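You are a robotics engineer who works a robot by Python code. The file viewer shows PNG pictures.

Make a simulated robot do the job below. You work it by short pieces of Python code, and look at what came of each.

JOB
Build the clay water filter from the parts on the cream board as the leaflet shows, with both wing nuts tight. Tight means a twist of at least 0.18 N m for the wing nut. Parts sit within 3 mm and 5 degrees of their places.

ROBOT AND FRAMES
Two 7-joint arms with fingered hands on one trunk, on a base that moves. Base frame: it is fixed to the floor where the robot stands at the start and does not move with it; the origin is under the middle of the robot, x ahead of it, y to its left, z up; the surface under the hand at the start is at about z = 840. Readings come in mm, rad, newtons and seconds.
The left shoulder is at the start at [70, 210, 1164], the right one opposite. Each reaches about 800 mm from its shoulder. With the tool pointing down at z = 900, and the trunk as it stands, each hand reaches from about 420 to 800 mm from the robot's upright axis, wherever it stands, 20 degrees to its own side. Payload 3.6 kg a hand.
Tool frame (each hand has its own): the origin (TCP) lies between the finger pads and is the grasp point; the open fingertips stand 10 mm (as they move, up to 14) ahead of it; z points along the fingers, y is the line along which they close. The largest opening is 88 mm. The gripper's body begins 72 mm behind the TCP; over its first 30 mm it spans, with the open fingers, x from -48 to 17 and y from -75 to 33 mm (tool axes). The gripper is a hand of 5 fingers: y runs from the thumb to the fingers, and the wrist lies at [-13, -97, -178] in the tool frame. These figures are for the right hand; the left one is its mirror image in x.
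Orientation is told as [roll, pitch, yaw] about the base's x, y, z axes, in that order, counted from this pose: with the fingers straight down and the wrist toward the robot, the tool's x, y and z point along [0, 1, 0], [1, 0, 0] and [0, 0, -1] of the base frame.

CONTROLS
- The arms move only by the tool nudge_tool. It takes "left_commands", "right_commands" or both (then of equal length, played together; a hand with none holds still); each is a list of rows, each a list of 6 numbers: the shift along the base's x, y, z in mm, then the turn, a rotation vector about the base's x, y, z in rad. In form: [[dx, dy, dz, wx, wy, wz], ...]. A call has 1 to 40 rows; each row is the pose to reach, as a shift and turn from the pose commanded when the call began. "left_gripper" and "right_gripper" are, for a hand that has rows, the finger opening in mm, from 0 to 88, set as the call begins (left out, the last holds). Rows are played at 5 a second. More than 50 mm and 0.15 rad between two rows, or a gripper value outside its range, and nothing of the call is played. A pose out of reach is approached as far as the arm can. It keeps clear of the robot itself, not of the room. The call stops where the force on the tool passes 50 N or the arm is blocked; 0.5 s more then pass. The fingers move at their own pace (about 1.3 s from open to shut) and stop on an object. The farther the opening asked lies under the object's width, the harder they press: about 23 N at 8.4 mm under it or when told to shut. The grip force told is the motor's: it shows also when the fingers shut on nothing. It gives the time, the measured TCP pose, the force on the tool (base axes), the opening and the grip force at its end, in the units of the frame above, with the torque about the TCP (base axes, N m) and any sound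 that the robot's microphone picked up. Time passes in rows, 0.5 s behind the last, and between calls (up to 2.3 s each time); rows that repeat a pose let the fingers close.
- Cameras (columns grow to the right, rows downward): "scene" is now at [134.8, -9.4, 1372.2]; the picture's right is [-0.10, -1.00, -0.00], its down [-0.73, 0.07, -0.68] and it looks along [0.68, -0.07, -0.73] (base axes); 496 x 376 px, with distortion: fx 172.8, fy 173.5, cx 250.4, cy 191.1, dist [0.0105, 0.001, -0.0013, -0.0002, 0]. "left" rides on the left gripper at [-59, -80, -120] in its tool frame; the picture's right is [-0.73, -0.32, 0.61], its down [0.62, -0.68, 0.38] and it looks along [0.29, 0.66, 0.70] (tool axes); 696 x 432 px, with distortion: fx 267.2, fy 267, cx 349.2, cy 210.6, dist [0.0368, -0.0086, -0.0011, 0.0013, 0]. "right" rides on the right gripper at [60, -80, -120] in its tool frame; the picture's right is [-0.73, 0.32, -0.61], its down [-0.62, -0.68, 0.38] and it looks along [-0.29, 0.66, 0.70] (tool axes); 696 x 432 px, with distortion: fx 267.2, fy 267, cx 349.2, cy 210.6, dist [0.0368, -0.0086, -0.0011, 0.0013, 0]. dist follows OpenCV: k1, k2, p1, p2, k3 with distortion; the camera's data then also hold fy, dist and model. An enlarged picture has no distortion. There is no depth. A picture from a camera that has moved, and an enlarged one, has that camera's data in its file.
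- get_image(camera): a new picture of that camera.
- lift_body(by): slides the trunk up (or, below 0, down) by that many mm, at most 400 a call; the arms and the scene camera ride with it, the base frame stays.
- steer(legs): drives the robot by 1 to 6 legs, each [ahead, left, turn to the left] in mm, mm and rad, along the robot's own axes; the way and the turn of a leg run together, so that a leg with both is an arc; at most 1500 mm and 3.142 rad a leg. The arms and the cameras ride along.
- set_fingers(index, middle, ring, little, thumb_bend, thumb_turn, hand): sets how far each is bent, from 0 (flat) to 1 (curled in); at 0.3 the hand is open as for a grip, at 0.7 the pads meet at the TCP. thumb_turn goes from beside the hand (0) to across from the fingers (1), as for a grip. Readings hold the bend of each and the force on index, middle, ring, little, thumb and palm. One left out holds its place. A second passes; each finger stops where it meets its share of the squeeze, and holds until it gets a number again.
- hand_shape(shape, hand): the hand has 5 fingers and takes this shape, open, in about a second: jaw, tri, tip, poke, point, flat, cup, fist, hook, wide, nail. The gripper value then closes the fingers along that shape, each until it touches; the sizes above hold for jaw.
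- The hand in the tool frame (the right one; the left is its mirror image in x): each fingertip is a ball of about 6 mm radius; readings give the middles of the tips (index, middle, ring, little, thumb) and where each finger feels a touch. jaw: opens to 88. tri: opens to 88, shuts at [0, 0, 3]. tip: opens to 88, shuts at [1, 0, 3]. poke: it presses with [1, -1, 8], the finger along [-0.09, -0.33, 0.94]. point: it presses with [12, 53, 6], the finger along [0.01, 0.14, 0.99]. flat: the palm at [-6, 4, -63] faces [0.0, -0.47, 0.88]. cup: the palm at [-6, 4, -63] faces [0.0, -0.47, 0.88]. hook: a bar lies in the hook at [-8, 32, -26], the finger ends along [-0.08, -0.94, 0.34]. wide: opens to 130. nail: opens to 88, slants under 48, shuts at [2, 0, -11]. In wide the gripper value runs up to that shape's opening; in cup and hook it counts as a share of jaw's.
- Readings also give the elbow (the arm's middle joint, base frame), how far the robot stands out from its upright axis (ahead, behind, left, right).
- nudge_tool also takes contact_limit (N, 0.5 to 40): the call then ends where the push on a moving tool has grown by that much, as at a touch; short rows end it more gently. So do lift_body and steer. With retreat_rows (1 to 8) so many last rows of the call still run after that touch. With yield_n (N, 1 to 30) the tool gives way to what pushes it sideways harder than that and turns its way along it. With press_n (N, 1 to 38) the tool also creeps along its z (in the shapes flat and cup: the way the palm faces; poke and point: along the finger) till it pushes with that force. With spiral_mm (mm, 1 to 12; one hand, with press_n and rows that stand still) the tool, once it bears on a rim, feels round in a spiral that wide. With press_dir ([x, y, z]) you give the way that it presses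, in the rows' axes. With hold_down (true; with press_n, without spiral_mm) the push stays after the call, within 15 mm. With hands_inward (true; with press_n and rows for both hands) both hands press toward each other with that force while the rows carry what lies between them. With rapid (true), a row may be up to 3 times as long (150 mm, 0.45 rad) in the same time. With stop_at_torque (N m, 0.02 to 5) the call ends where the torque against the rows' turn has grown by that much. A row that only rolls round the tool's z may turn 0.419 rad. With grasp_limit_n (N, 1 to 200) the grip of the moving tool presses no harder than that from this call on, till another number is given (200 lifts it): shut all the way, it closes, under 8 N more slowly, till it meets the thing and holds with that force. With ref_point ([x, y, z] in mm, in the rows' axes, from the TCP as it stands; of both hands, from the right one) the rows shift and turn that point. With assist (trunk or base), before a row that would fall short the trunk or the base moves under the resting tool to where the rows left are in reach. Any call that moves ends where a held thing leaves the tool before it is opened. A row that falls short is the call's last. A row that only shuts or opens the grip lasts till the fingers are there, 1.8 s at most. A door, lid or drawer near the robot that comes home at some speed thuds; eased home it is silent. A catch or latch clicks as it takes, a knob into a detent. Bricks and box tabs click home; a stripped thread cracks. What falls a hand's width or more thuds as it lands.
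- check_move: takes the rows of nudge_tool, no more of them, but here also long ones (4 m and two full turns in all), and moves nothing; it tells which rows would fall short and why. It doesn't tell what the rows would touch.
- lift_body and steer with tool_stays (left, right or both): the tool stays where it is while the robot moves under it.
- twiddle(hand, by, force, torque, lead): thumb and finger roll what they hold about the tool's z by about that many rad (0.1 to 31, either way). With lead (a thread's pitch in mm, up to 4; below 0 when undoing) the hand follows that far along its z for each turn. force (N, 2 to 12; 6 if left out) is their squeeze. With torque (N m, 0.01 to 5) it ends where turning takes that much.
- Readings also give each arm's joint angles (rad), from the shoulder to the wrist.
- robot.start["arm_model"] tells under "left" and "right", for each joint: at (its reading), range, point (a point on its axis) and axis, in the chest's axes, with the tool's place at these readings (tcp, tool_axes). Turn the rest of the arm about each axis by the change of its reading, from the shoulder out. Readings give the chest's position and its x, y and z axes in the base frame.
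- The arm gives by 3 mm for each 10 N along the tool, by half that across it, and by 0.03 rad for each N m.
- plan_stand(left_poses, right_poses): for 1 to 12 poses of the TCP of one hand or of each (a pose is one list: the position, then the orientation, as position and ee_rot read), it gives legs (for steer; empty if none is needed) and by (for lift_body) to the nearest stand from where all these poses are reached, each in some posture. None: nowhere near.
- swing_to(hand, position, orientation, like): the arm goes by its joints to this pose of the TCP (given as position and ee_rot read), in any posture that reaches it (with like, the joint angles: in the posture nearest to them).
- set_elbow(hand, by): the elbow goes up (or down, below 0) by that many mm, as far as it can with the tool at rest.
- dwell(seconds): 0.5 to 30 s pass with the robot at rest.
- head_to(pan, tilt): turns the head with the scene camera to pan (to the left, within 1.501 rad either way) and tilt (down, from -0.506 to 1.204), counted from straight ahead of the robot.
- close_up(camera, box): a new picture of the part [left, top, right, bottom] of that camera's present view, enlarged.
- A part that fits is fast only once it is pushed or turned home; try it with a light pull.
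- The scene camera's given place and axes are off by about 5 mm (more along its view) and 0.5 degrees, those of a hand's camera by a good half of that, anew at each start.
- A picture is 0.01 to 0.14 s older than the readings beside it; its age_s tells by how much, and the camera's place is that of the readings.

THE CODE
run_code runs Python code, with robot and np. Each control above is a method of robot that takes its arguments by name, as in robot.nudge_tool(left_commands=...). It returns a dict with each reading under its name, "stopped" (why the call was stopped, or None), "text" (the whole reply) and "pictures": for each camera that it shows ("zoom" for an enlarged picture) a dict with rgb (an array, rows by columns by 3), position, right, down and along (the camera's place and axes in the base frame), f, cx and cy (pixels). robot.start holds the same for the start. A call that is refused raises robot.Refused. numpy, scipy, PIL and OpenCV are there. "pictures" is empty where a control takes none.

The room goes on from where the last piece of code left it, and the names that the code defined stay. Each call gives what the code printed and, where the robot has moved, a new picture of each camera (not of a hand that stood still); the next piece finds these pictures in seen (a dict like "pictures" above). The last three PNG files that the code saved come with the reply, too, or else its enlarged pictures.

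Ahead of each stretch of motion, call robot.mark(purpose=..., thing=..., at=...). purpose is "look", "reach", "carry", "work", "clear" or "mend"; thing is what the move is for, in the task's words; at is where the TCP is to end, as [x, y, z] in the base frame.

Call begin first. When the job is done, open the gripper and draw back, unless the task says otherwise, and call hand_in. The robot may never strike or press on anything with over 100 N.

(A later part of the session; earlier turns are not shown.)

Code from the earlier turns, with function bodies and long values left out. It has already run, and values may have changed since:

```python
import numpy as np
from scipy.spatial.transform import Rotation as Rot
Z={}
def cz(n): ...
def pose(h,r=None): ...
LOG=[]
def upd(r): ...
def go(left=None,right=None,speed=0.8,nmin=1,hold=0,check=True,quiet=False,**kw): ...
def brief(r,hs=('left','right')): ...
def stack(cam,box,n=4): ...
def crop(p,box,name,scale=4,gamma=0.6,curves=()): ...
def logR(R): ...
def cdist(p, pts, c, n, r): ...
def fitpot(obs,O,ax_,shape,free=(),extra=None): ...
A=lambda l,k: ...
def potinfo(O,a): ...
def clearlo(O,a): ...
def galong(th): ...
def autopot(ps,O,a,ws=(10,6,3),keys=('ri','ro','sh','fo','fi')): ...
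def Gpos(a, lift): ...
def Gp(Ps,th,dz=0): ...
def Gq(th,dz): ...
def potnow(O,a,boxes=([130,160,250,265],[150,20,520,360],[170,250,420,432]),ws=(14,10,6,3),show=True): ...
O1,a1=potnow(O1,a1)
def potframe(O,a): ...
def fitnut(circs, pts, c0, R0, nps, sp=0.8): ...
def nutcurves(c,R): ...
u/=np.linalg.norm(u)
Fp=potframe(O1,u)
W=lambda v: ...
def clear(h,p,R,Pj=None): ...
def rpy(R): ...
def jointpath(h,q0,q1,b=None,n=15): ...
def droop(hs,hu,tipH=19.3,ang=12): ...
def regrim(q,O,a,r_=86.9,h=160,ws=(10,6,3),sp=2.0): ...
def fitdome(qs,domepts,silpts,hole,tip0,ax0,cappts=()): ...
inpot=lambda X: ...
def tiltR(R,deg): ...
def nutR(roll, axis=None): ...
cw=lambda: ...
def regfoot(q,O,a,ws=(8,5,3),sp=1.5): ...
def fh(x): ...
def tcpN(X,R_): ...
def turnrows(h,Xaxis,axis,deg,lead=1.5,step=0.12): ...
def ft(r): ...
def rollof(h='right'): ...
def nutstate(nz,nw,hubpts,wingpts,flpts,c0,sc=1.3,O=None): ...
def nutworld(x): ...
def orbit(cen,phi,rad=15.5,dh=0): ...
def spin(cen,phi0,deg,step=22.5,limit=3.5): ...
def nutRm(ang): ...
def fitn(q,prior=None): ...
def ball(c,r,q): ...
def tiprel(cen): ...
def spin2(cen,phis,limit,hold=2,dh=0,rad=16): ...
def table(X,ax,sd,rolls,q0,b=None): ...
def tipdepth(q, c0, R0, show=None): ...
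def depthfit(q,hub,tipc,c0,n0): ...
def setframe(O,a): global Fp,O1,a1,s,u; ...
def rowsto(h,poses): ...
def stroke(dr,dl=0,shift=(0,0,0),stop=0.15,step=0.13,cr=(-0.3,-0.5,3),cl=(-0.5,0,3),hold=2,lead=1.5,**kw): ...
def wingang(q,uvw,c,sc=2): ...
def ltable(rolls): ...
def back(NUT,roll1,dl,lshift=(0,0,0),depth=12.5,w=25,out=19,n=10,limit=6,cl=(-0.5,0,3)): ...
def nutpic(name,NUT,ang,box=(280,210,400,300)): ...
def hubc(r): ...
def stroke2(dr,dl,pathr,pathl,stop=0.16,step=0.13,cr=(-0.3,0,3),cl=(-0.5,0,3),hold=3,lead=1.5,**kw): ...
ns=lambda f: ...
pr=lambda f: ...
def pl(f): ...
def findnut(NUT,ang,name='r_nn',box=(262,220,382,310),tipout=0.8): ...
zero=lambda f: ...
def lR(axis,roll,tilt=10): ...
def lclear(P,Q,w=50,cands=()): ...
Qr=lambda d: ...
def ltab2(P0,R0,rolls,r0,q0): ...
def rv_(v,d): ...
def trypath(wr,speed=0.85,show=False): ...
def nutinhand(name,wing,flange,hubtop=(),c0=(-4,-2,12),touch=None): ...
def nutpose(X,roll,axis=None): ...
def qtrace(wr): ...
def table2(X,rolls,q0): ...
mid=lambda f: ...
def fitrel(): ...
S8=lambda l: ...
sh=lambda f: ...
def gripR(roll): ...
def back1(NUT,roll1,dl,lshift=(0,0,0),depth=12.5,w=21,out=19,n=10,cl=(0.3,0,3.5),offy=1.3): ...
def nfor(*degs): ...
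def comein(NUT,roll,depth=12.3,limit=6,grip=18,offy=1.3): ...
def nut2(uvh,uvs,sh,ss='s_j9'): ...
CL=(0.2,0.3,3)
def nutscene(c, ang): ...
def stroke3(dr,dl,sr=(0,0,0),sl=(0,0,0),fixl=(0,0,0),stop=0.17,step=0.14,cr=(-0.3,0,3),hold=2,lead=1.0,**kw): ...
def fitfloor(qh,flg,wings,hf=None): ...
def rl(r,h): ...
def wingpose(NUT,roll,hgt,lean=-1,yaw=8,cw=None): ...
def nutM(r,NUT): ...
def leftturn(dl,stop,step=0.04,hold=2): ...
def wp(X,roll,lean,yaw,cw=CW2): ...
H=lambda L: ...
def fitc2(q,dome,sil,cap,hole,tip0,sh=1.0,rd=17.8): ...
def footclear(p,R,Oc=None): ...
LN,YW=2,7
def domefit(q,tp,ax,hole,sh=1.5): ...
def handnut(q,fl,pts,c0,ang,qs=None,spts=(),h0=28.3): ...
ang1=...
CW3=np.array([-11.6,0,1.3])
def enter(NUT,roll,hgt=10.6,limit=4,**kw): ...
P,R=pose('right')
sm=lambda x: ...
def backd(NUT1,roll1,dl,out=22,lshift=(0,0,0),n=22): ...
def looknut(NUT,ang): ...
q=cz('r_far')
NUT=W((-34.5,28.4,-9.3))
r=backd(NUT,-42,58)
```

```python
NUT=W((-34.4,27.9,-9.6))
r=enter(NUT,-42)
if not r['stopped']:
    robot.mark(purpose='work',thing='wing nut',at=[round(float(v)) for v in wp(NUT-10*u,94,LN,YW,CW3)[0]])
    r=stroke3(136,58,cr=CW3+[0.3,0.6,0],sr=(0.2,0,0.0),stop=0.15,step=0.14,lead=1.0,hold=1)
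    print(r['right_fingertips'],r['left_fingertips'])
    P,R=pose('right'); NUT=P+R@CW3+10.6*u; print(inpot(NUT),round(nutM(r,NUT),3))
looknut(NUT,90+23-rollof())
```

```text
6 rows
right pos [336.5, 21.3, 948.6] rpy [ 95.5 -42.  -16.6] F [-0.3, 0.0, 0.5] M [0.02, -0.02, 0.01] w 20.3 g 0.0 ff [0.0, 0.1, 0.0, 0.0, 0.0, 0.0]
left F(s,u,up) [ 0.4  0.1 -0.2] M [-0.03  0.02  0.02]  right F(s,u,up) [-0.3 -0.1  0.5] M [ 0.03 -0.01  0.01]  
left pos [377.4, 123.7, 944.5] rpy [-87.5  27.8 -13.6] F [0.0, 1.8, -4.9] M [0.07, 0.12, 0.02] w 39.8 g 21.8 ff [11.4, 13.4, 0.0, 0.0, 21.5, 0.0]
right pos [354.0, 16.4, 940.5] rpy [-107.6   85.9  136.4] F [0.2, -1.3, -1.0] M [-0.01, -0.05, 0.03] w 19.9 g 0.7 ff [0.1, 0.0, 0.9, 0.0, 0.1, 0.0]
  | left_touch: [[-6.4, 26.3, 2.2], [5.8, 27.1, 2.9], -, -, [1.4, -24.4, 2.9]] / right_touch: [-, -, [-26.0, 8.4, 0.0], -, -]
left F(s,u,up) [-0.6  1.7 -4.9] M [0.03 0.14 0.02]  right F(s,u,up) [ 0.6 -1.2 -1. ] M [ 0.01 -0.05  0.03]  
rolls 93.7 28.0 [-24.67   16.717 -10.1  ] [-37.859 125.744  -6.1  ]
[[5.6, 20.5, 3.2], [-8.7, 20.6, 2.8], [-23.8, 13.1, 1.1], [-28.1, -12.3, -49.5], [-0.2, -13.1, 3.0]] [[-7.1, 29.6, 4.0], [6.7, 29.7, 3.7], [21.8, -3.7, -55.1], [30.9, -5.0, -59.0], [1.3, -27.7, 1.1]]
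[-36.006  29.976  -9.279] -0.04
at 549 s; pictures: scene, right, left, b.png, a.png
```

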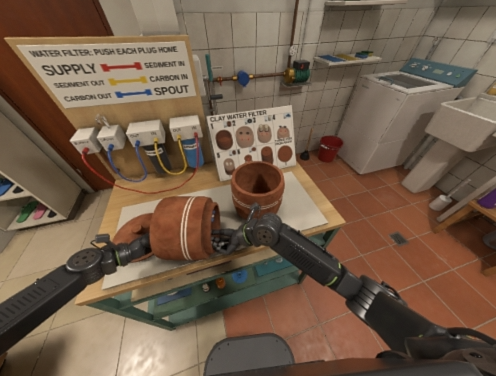

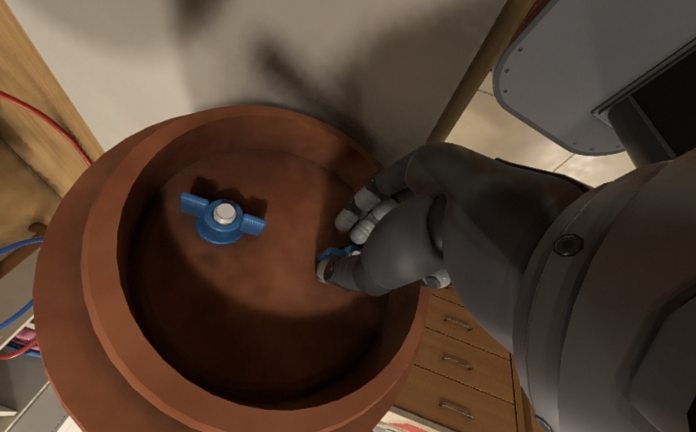

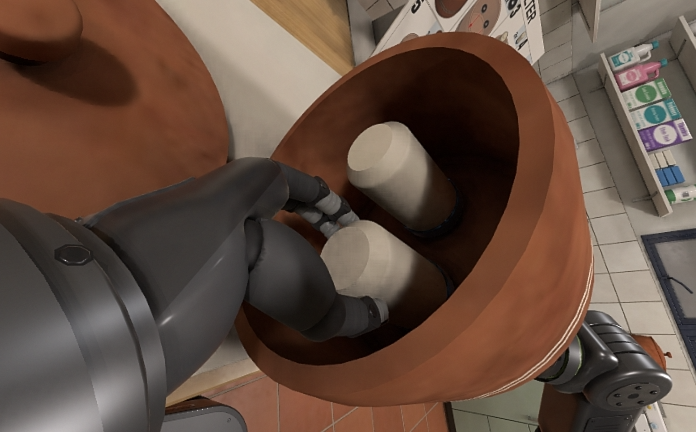

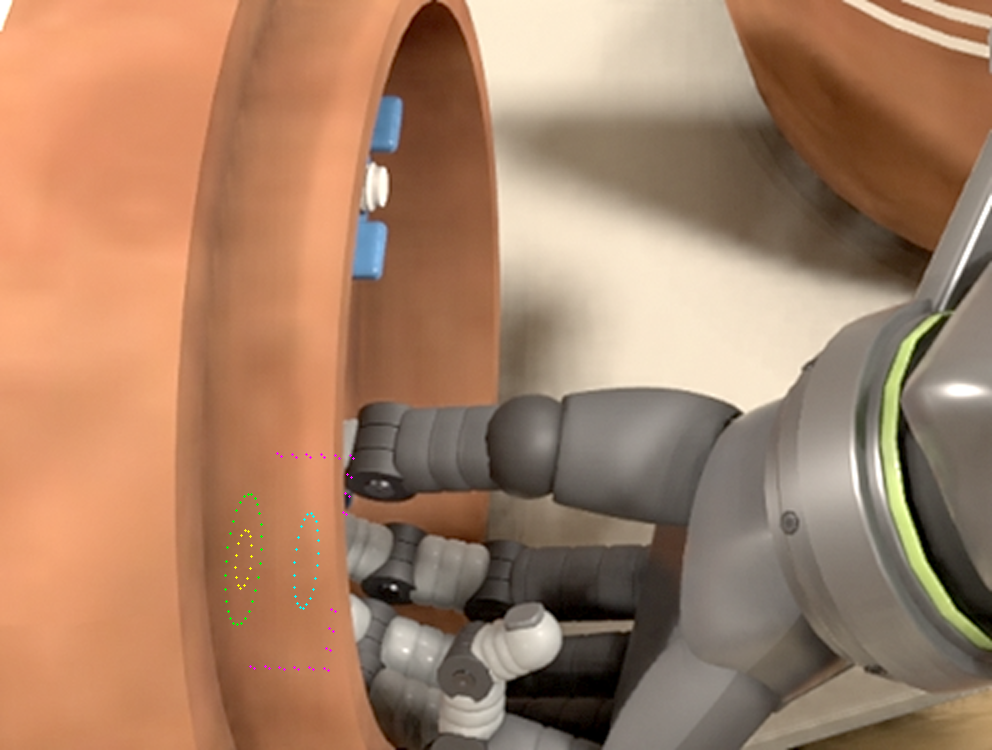

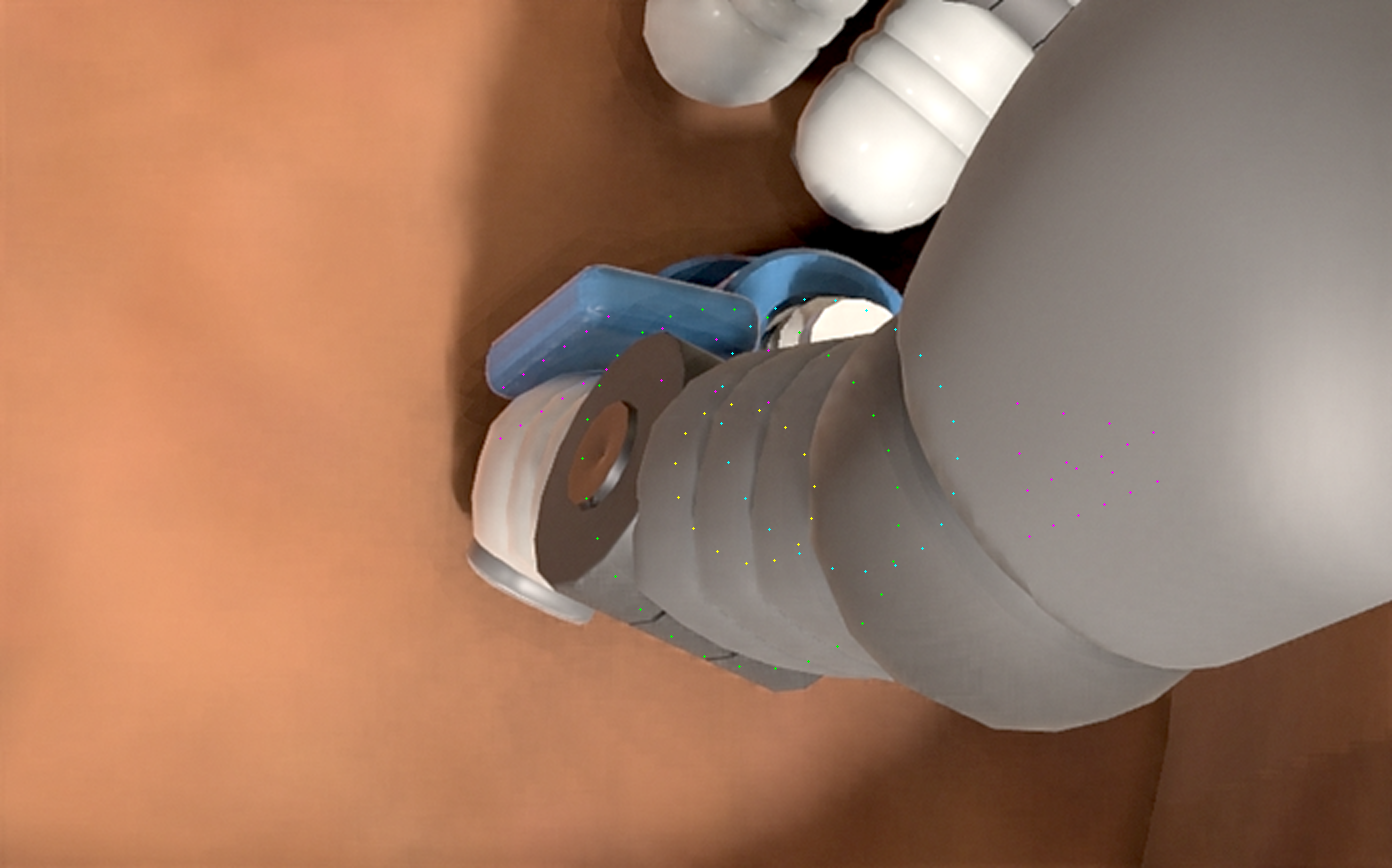

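```python
r=upd(robot.set_fingers(hand='right',ring=0.74,thumb_bend=0.71)); brief(r); ft(r)
P,R=pose('right'); NUT=P+R@(CW3+[0,2,0])+10.6*u; print(inpot(NUT),'about nut',round(nutM(r,NUT),3),r['right_fingertips'],r['right_bend'])
looknut(NUT,-10)
```

```text
left pos [377.4, 123.5, 944.6] rpy [-87.6  27.7 -13.6] F [-1.3, 1.2, -3.4] M [0.0, 0.02, -0.02] w 40.3 g 21.6 ff [11.6, 11.0, 0.0, 0.1, 21.0, 0.1]
right pos [354.1, 16.7, 940.1] rpy [-106.9   85.9  137.1] F [-0.8, 0.6, 1.6] M [-0.02, -0.02, -0.02] w 16.6 g 1.3 ff [0.1, 0.1, 1.6, 0.0, 0.5, 0.0]
  | left_touch: [[-6.0, 26.2, 3.7], [7.4, 25.5, 3.0], -, -, [1.5, -24.0, 2.5]] / right_touch: [-, -, [-21.2, -1.5, -1.9], -, [-3.8, -5.1, 1.5]]
left F(s,u,up) [-1.6  0.7 -3.4] M [-0.01  0.02 -0.02]  right F(s,u,up) [-1.   0.3  1.6] M [-0.01 -0.03 -0.02]  
[-36.14   30.35  -11.683] about nut -0.045 [[5.6, 20.5, 3.2], [-8.7, 20.6, 2.8], [-23.1, 1.5, -1.3], [-28.1, -12.3, -49.5], [0.4, -10.5, 3.2]] [0.56, 0.56, 0.72, 0.95, 0.68, 1.0]
at 550 s; pictures: scene, b.png, a.png
```

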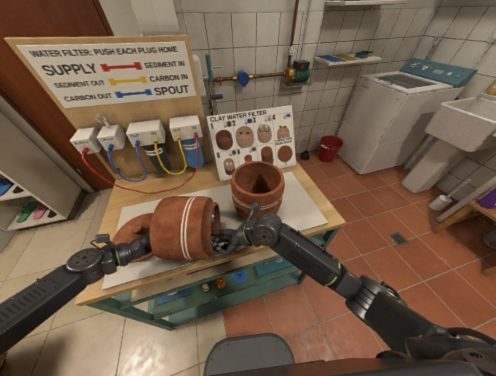

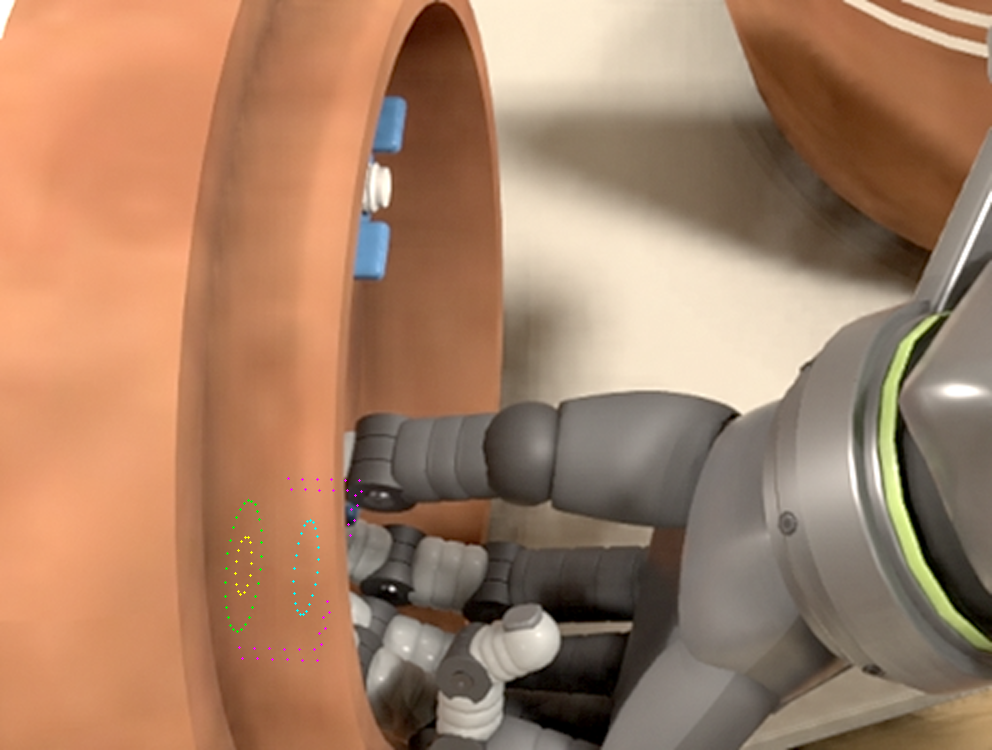

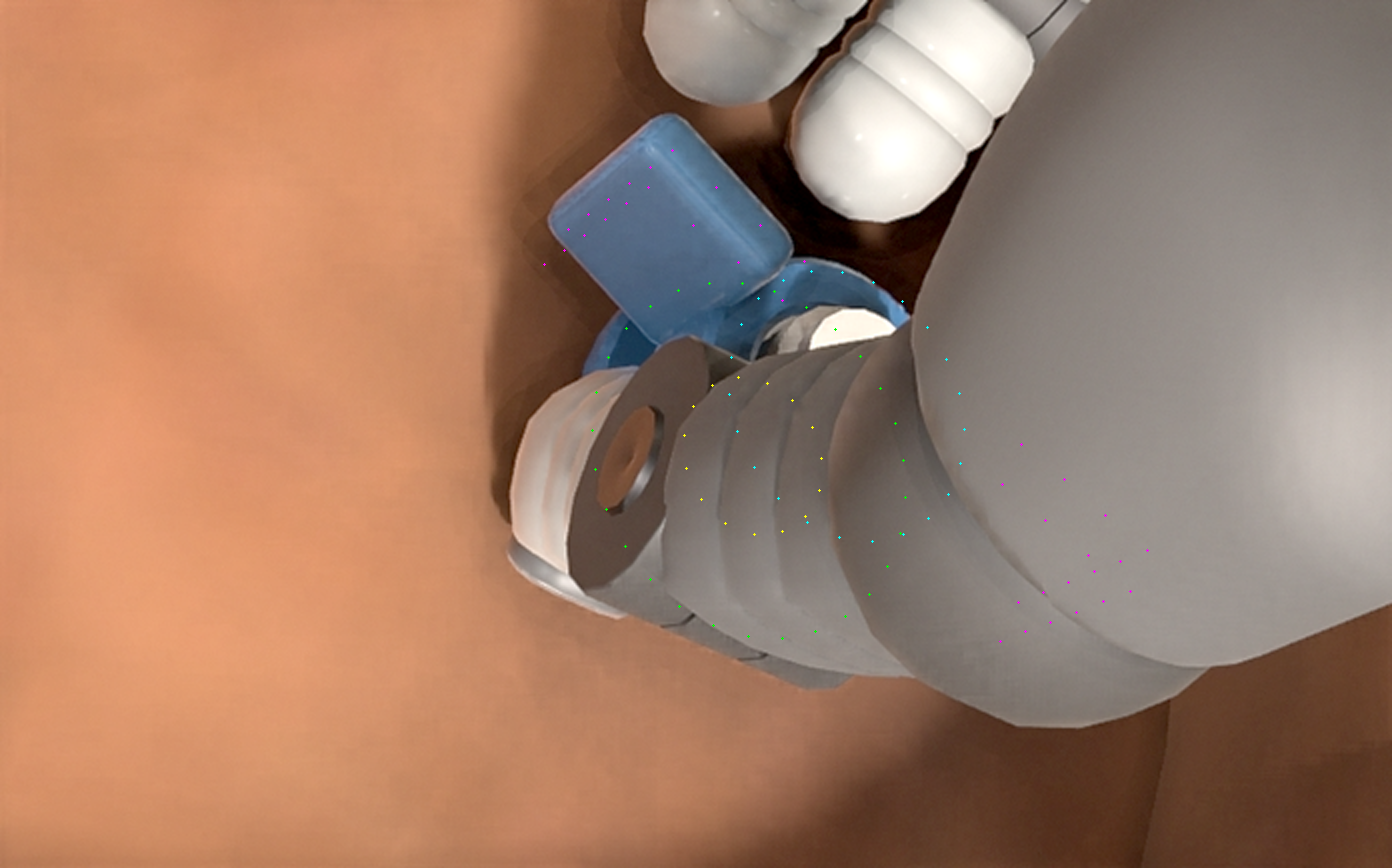

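```python
r=upd(robot.set_fingers(hand='right',ring=0.64,thumb_bend=0.645)); print(r['right_fingertips'],r['right_bend'])
NUT=W((-35.3,28.0,-10.2))
r=backd(NUT,-42,23,lshift=(-0.4,0,-1.0))
looknut(NUT,141)
```

```text
[[5.6, 20.5, 3.2], [-9.1, 22.5, 4.1], [-23.1, 12.9, 0.1], [-28.1, -12.3, -49.5], [-0.3, -13.9, 2.8]] [0.56, 0.56, 0.64, 0.95, 0.64, 1.0]
left pos [377.5, 123.9, 943.2] rpy [-84.1  50.1 -11.3] F [-0.3, 1.0, -0.8] M [-0.01, 0.03, -0.04] w 39.9 g 22.4 ff [11.9, 11.6, 0.0, 0.0, 21.3, 0.1]
right pos [329.4, 1.3, 950.1] rpy [ 95.3 -41.7 -16.2] F [-0.3, 0.5, 0.0] M [-0.01, -0.02, -0.03] w 19.9 g 0.0 ff [0.0, 0.1, 0.0, 0.1, 0.0, 0.0]
  | left_touch: [[-6.7, 25.6, 3.9], [5.9, 27.0, 3.4], -, -, [0.7, -24.2, 2.7]]
left F(s,u,up) [-0.6  0.8 -0.8] M [-0.02  0.03 -0.04]  right F(s,u,up) [-0.4  0.4  0. ] M [-0.   -0.02 -0.03]  
rolls -41.8 50.3 [[5.6, 20.5, 3.2], [-9.1, 22.5, 4.1], [-23.1, 12.9, 0.1], [-28.1, -12.3, -49.5], [-0.3, -13.9, 2.8]]
at 556 s; pictures: scene, right, left, b.png, a.png
```

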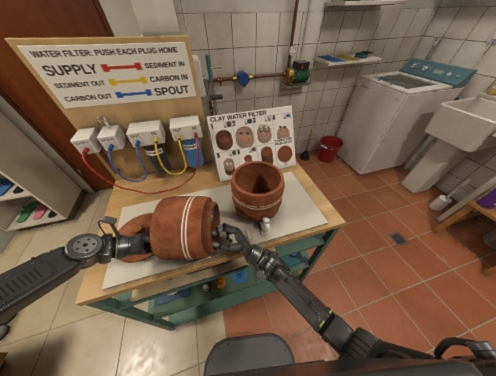

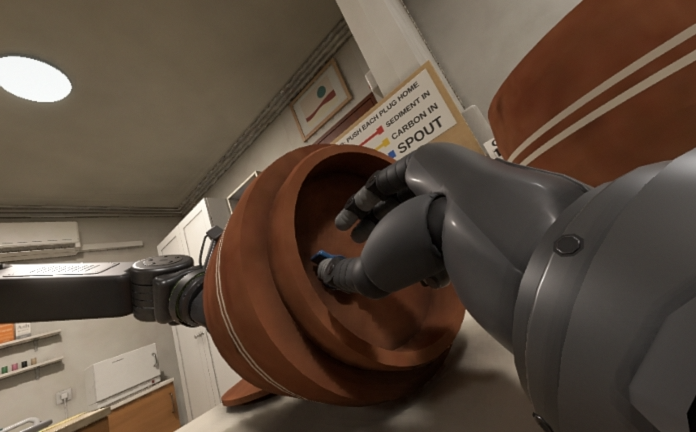

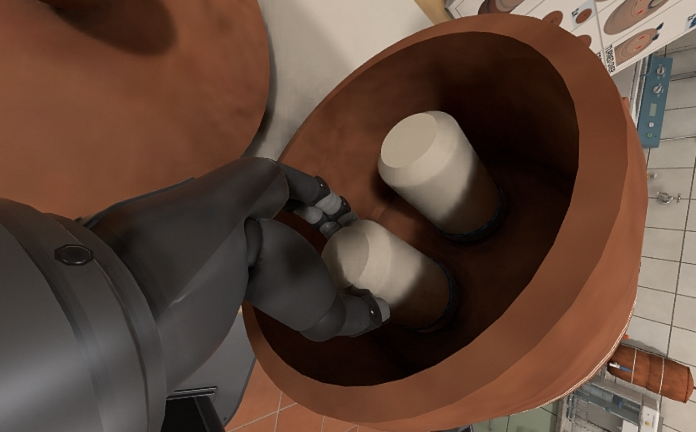

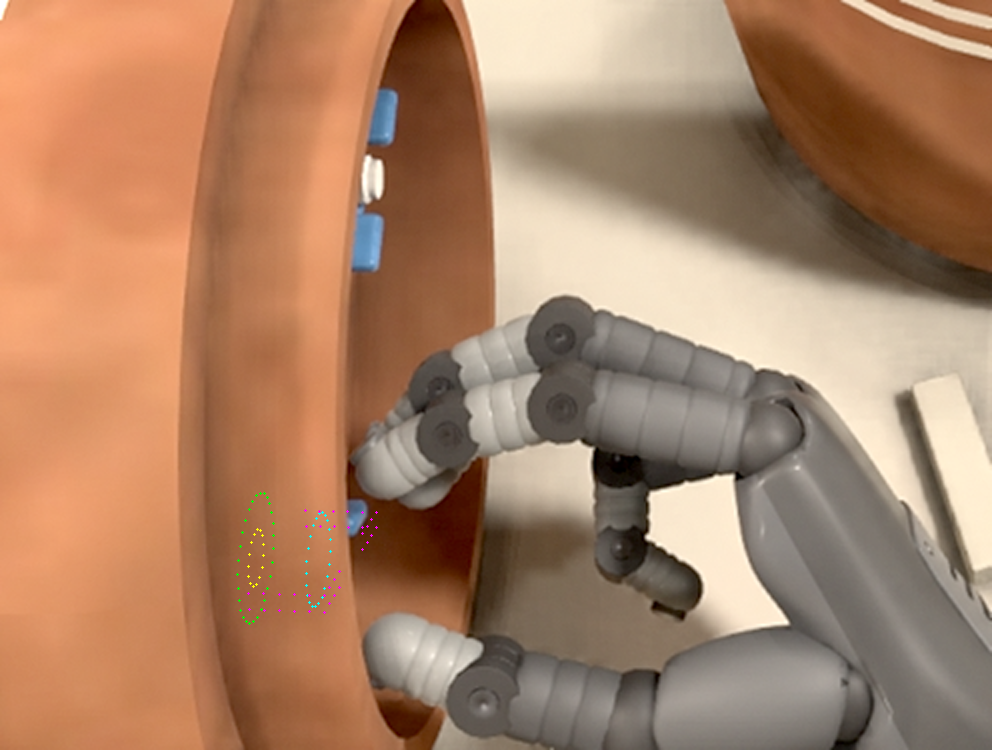

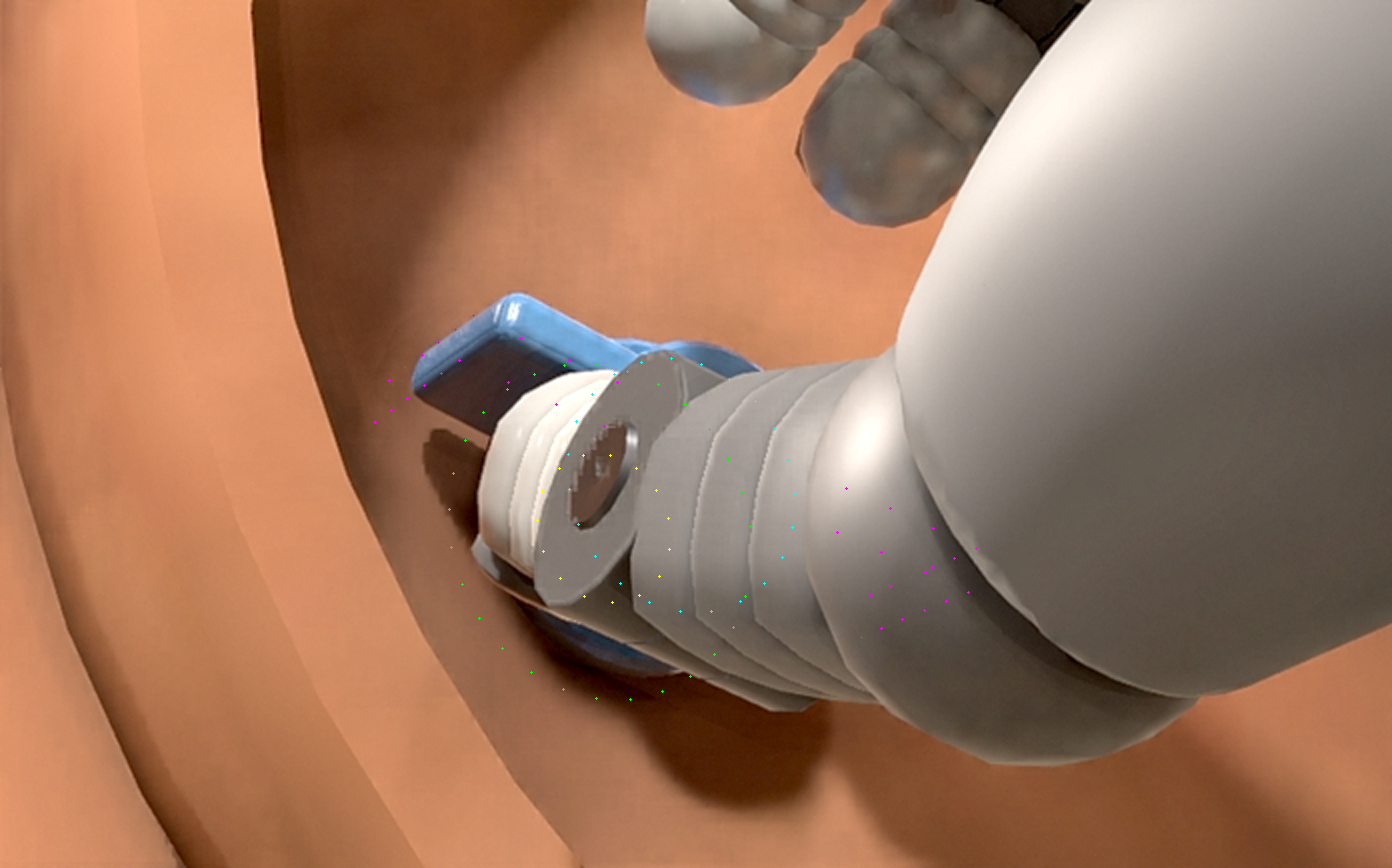

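```python
q=cz('r_nn'); qs=cz('s_k')
c0,ang1=handnut(q,H([(530,613),(570,648),(620,670),(670,675)]),[(H((414,386)),(19.6,0,4.5)),(H((513,300)),(19.4,0,18))],NUT,141,qs,[(H((366,505)),(-19.4,0,18)),(H((360,533)),(-8.5,0,18))],h0=29.2)
NUT=c0+Fp@[-0.3,0,0.3]
r=enter(NUT,-42)
if not r['stopped']:
    robot.mark(purpose='work',thing='wing nut',at=[round(float(v)) for v in wp(NUT-10*u,70,LN,YW,CW3)[0]])
    P,R=pose('right'); X=P+R@(CW3+[0.3,0.6,0]); rows=turnrows('right',X,u,115,lead=1.0,step=0.1)
    Pl,Rl=pose('left'); lrows=turnrows('left',Pl+Rl@np.array(CL),u,-20,lead=0,step=0.07); lrows=[[0]*6]*2+lrows; lrows+=[lrows[-1]]*(len(rows)-len(lrows))
    t=robot.check_move(right_commands=rows,left_commands=lrows)['text']; assert 'every row is in reach' in t and 'fall' not in t,t
    r=upd(robot.nudge_tool(right_commands=rows,left_commands=lrows,stop_at_torque=0.16)); brief(r); ft(r)
    P,R=pose('right'); NUT=P+R@CW3+10.6*u; print('rolls',rollof(),rollof('left'),inpot(NUT),round(nutM(r,NUT),3),r['right_fingertips'])
looknut(NUT,90+25-rollof())
```

```text
[-31.8  28.8  -9.4 139.5] [-0.6 -0.7 -0.4  0.7 -0.4  1.3 -0.9 -2.1 -1.3  1.   1.6 -1.3  0.3 -0.8 -0.  -2.  -0.2]
6 rows
right pos [340.2, 21.4, 950.2] rpy [ 95.2 -42.3 -16.5] F [-0.4, 0.2, 0.1] M [0.0, 0.02, -0.01] w 19.9 g 0.1 ff [0.0, 0.1, 0.1, 0.0, 0.1, 0.0]
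left F(s,u,up) [ 0.4  1.2 -1.3] M [-0.03  0.02 -0.01]  right F(s,u,up) [-0.4  0.1  0.1] M [-0.01  0.02 -0.01]  
STOPPED: stopped in row 17 (right hand): the torque grew by the amount asked; the commanded pose is now the measured one
left pos [377.4, 125.1, 943.1] rpy [-87.1  30.7 -13.2] F [2.0, 8.0, 2.2] M [-0.05, 0.02, -0.06] w 35.8 g 22.1 ff [0.0, 0.0, 0.1, 0.0, 0.0, 0.0]
right pos [353.6, 16.9, 949.7] rpy [ 98.8  46.  -16.3] F [-7.2, -7.4, 2.6] M [0.03, -0.27, -0.2] w 16.1 g 0.1 ff [0.0, 0.1, 0.0, 0.1, 0.0, 0.0]
left F(s,u,up) [-0.7  8.2  2.2] M [-0.05  0.   -0.06]  right F(s,u,up) [-4.4 -9.4  2.6] M [ 0.12 -0.25 -0.2 ]  
rolls 46.04591072128776 30.84993122774308 [-33.461  30.306  -8.723] -0.301 [[5.6, 20.5, 3.2], [-9.1, 22.5, 4.1], [-23.8, 12.7, -0.1], [-28.1, -12.3, -49.5], [3.5, -10.3, 0.0]]
at 563 s; pictures: scene, right, left, b.png, a.png
```

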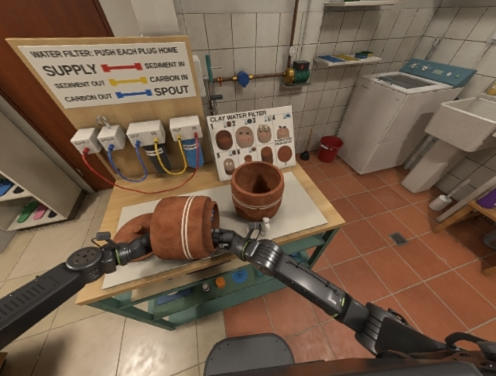

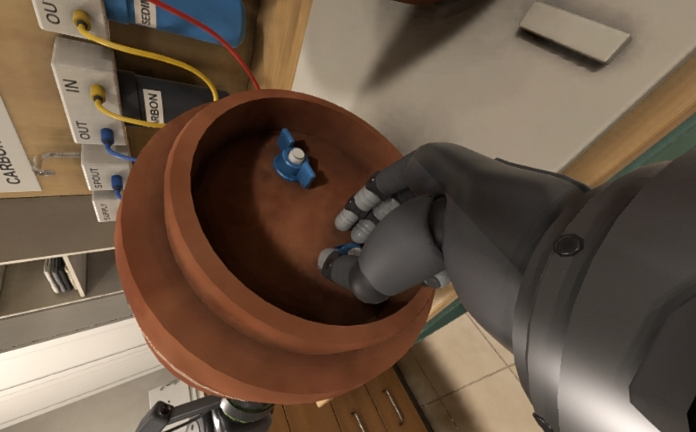

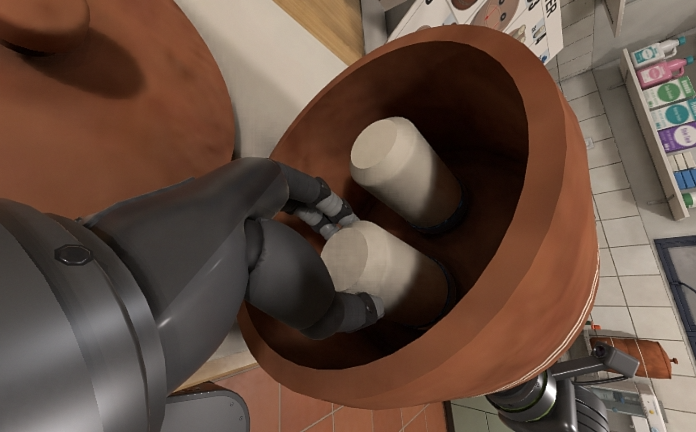

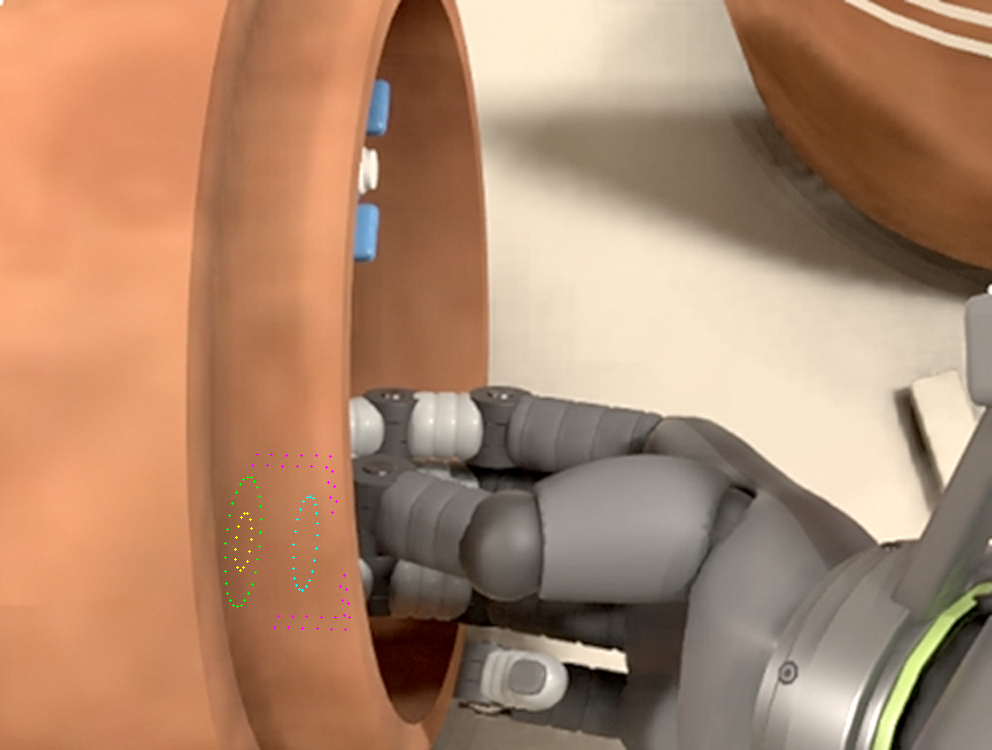

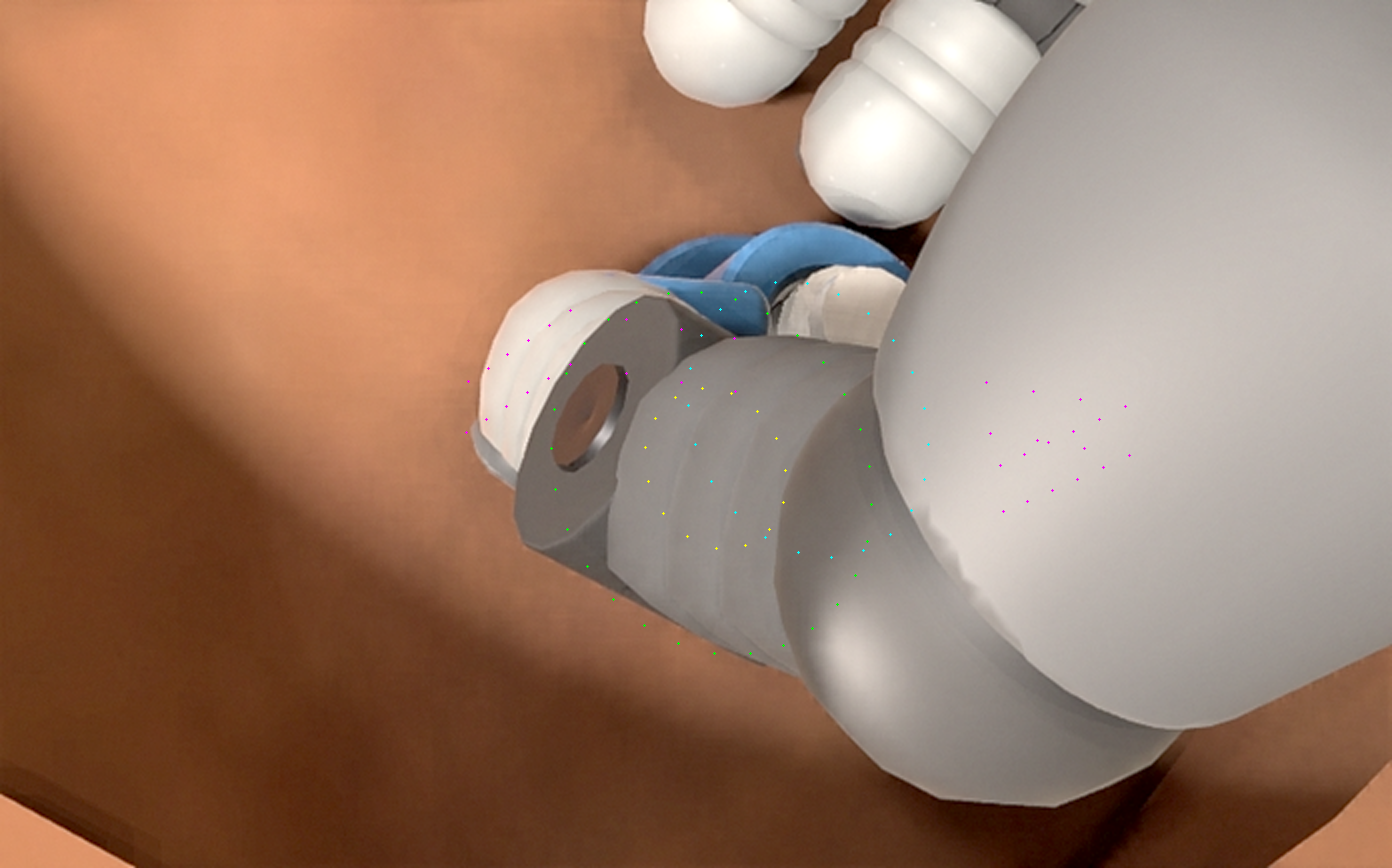

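```python
print(r['text'][-700:])
r=upd(robot.dwell(seconds=0.5)); brief(r); ft(r); print(r['right_fingertips'],r['right_bend'],r['left_fingertips'],round(nutM(r,NUT),3))
Z['r_nn']=stack('right',(280,220,400,310),2); q=cz('r_nn')
crop(q,(0,0,q['rgb'].shape[1],q['rgb'].shape[0]),'a.png',scale=2,gamma=0.7)
q2=stack('left',(300,170,500,370),2); crop(q2,(0,0,q2['rgb'].shape[1],q2['rgb'].shape[0]),'b.png',scale=2,gamma=0.6)
```

```text
], [-23.8, 12.7, -0.1], [-28.1, -12.3, -49.5], [3.5, -10.3, 0.0]]
right_joint angles: [0.201, 0.379, -0.874, 1.995, 0.332, -0.595, 2.4]
right_elbow: [-5.5, -316.8, 949.7]
left joints allow a turn about the tool's z of: [1.396, -1.571]
right joints allow a turn about the tool's z of: [2.793, -2.793]
trunk travel left (down, up): [-767.0, 173.0]
robot x, y, heading: [-86.0, 13.3, -0.206]
stands out: [479.0, 267.0, 562.0, 373.0]
chest position: [-83.9, 13.8, 1231.6]
chest axes: [[0.9782, -0.2077, -0.0007], [0.2077, 0.9782, -0.0011], [0.0009, 0.001, 1.0]]
head pan, tilt: [-0.098, 0.82]
stopped in row 17 (right hand): the torque grew by the amount asked; the commanded pose is now the measured one
left pos [377.8, 126.4, 941.4] rpy [-87.1  30.8 -13.1] F [1.1, 4.3, -2.7] M [0.09, 0.03, 0.11] w 35.3 g 12.7 ff [0.0, 0.0, 0.1, 0.0, 0.0, 0.1]
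right pos [356.3, 15.7, 949.2] rpy [ 98.8  45.9 -16.2] F [-2.6, -2.6, 2.3] M [-0.03, -0.03, -0.09] w 13.0 g 0.2 ff [0.0, 0.1, 0.0, 0.1, 0.0, 0.0]
left F(s,u,up) [-0.4  4.4 -2.7] M [0.08 0.06 0.11]  right F(s,u,up) [-1.6 -3.3  2.3] M [-0.02 -0.04 -0.09]  
[[5.6, 20.5, 3.2], [-9.1, 22.5, 4.1], [-24.7, 12.0, -0.7], [-28.1, -12.3, -49.5], [-0.3, -6.1, -1.7]] [0.56, 0.56, 0.66, 0.95, 0.61, 1.0] [[-8.7, 25.6, 3.1], [8.7, 27.4, 3.2], [21.8, -3.7, -55.1], [30.9, -5.0, -59.0], [-0.1, -25.0, 1.9]] -0.076
at 564 s; pictures: scene, right, left, a.png, b.png
```

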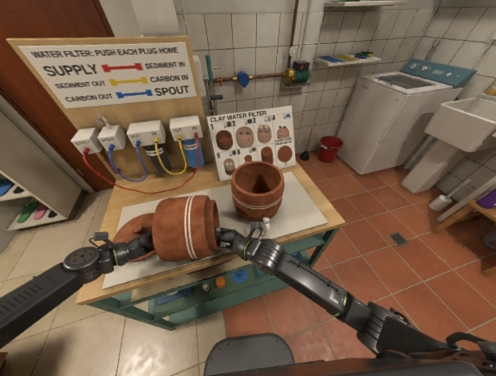

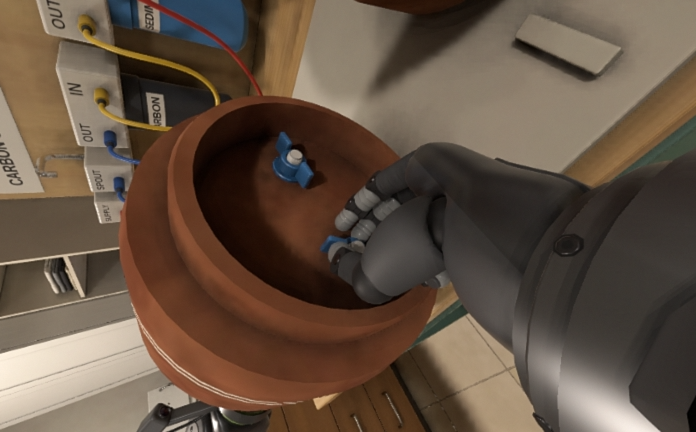

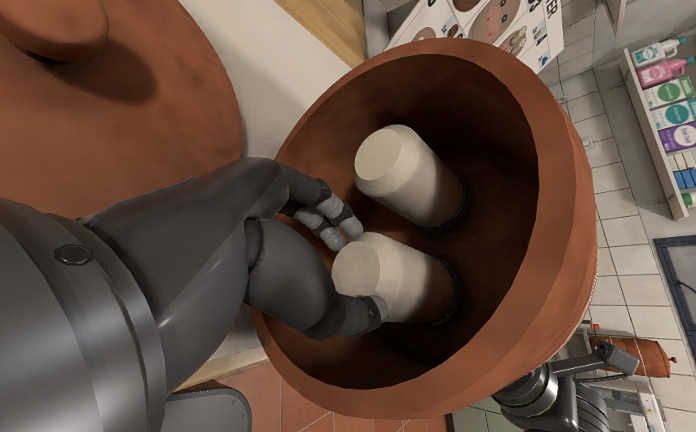

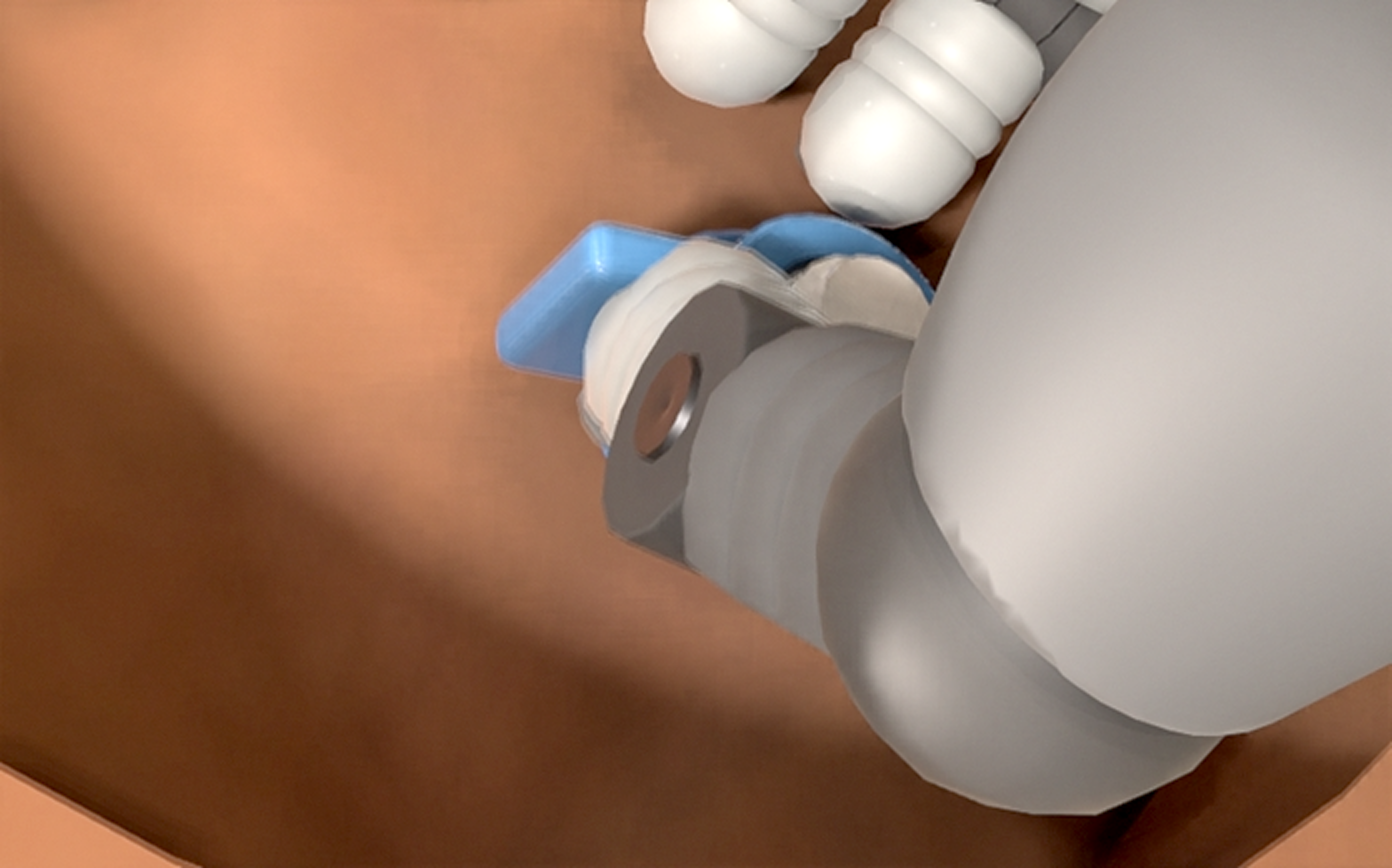

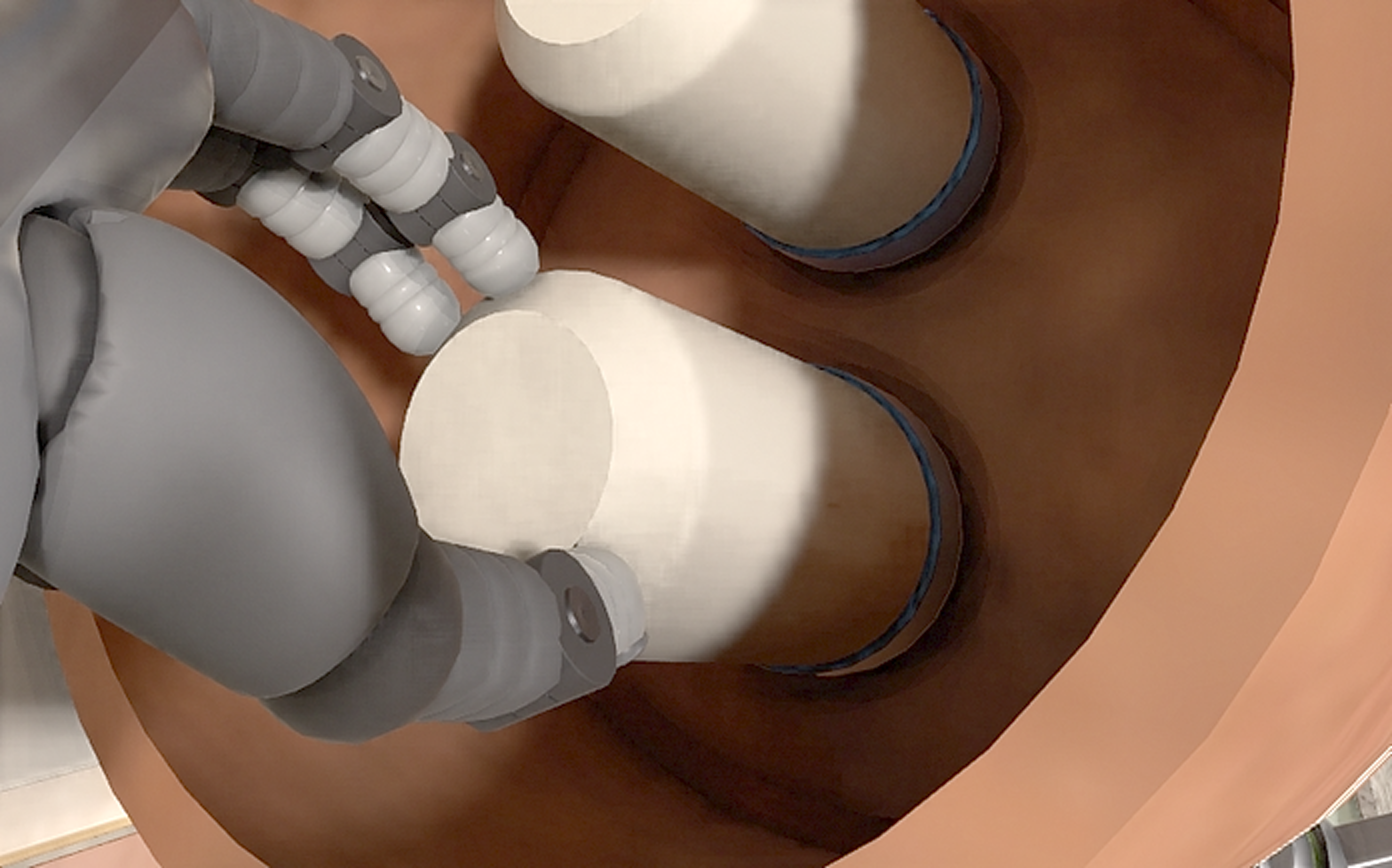

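```python
O_,a_=potnow(O1,u,boxes=([120,165,240,275],[240,20,620,432],[100,80,450,420]),ws=(18,12,8,5,3),show=True)
print(inpot(O_))
for x in LOG[-3:]: print(x['time'],x['left_finger forces'],x['right_finger forces'],x.get('heard'),x['left_gripper_width'],x['left_grasp_force'])
print(LOG[-1]['text'])
```

```text
0.75 tilt 89.4 a 17.6 low 849.2 O [374.785  -6.896 948.165]
[ 2.621  1.552 -2.435]
557.6 [11.8, 11.4, 0.0, 0.0, 21.0, 0.1] [0.0, 0.1, 0.1, 0.0, 0.1, 0.0] None 39.9 22.4
563.0 [0.0, 0.0, 0.1, 0.0, 0.0, 0.0] [0.0, 0.1, 0.0, 0.1, 0.0, 0.0] None 35.8 22.1
563.5 [0.0, 0.0, 0.1, 0.0, 0.0, 0.1] [0.0, 0.1, 0.0, 0.1, 0.0, 0.0] None 35.3 12.7
time: 563.5
left_position: [377.8, 126.4, 941.4]
left_ee_rot: [-1.52, 0.538, -0.228]
left_contact_force: [1.1, 4.3, -2.7]
left_mean force: [1.34, 2.54, 0.09]
left_moment: [0.09, 0.03, 0.11]
left_gripper_width: 35.3
left_grasp_force: 12.7
left_shape: tri
left_bend: [0.52, 0.51, 1.0, 1.0, 0.55, 1.0]
left_finger forces: [0.0, 0.0, 0.1, 0.0, 0.0, 0.1]
left_fingertips: [[-8.7, 25.6, 3.1], [8.7, 27.4, 3.2], [21.8, -3.7, -55.1], [30.9, -5.0, -59.0], [-0.1, -25.0, 1.9]]
left_joint angles: [-0.014, 1.168, -0.49, 1.847, 2.449, -0.532, 0.367]
left_elbow: [106.7, 466.8, 1100.7]
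right_position: [356.3, 15.7, 949.2]
right_ee_rot: [1.724, 0.801, -0.283]
right_contact_force: [-2.6, -2.6, 2.3]
right_mean force: [-2.53, -1.2, 1.7]
right_moment: [-0.03, -0.03, -0.09]
right_gripper_width: 13.0
right_grasp_force: 0.2
right_shape: fingers
right_bend: [0.56, 0.56, 0.66, 0.95, 0.61, 1.0]
right_finger forces: [0.0, 0.1, 0.0, 0.1, 0.0, 0.0]
right_fingertips: [[5.6, 20.5, 3.2], [-9.1, 22.5, 4.1], [-24.7, 12.0, -0.7], [-28.1, -12.3, -49.5], [-0.3, -6.1, -1.7]]
right_joint angles: [0.202, 0.382, -0.873, 1.995, 0.333, -0.593, 2.4]
right_elbow: [-8.0, -316.6, 946.0]
trunk travel left (down, up): [-767.0, 173.0]
robot x, y, heading: [-85.9, 13.2, -0.206]
stands out: [477.0, 267.0, 563.0, 374.0]
chest position: [-83.6, 12.8, 1231.2]
chest axes: [[0.9782, -0.2077, -0.0011], [0.2077, 0.9782, -0.0014], [0.0014, 0.0011, 1.0]]
head pan, tilt: [-0.098, 0.82]
at 564 s; pictures: a.png, b.png, c.png
```

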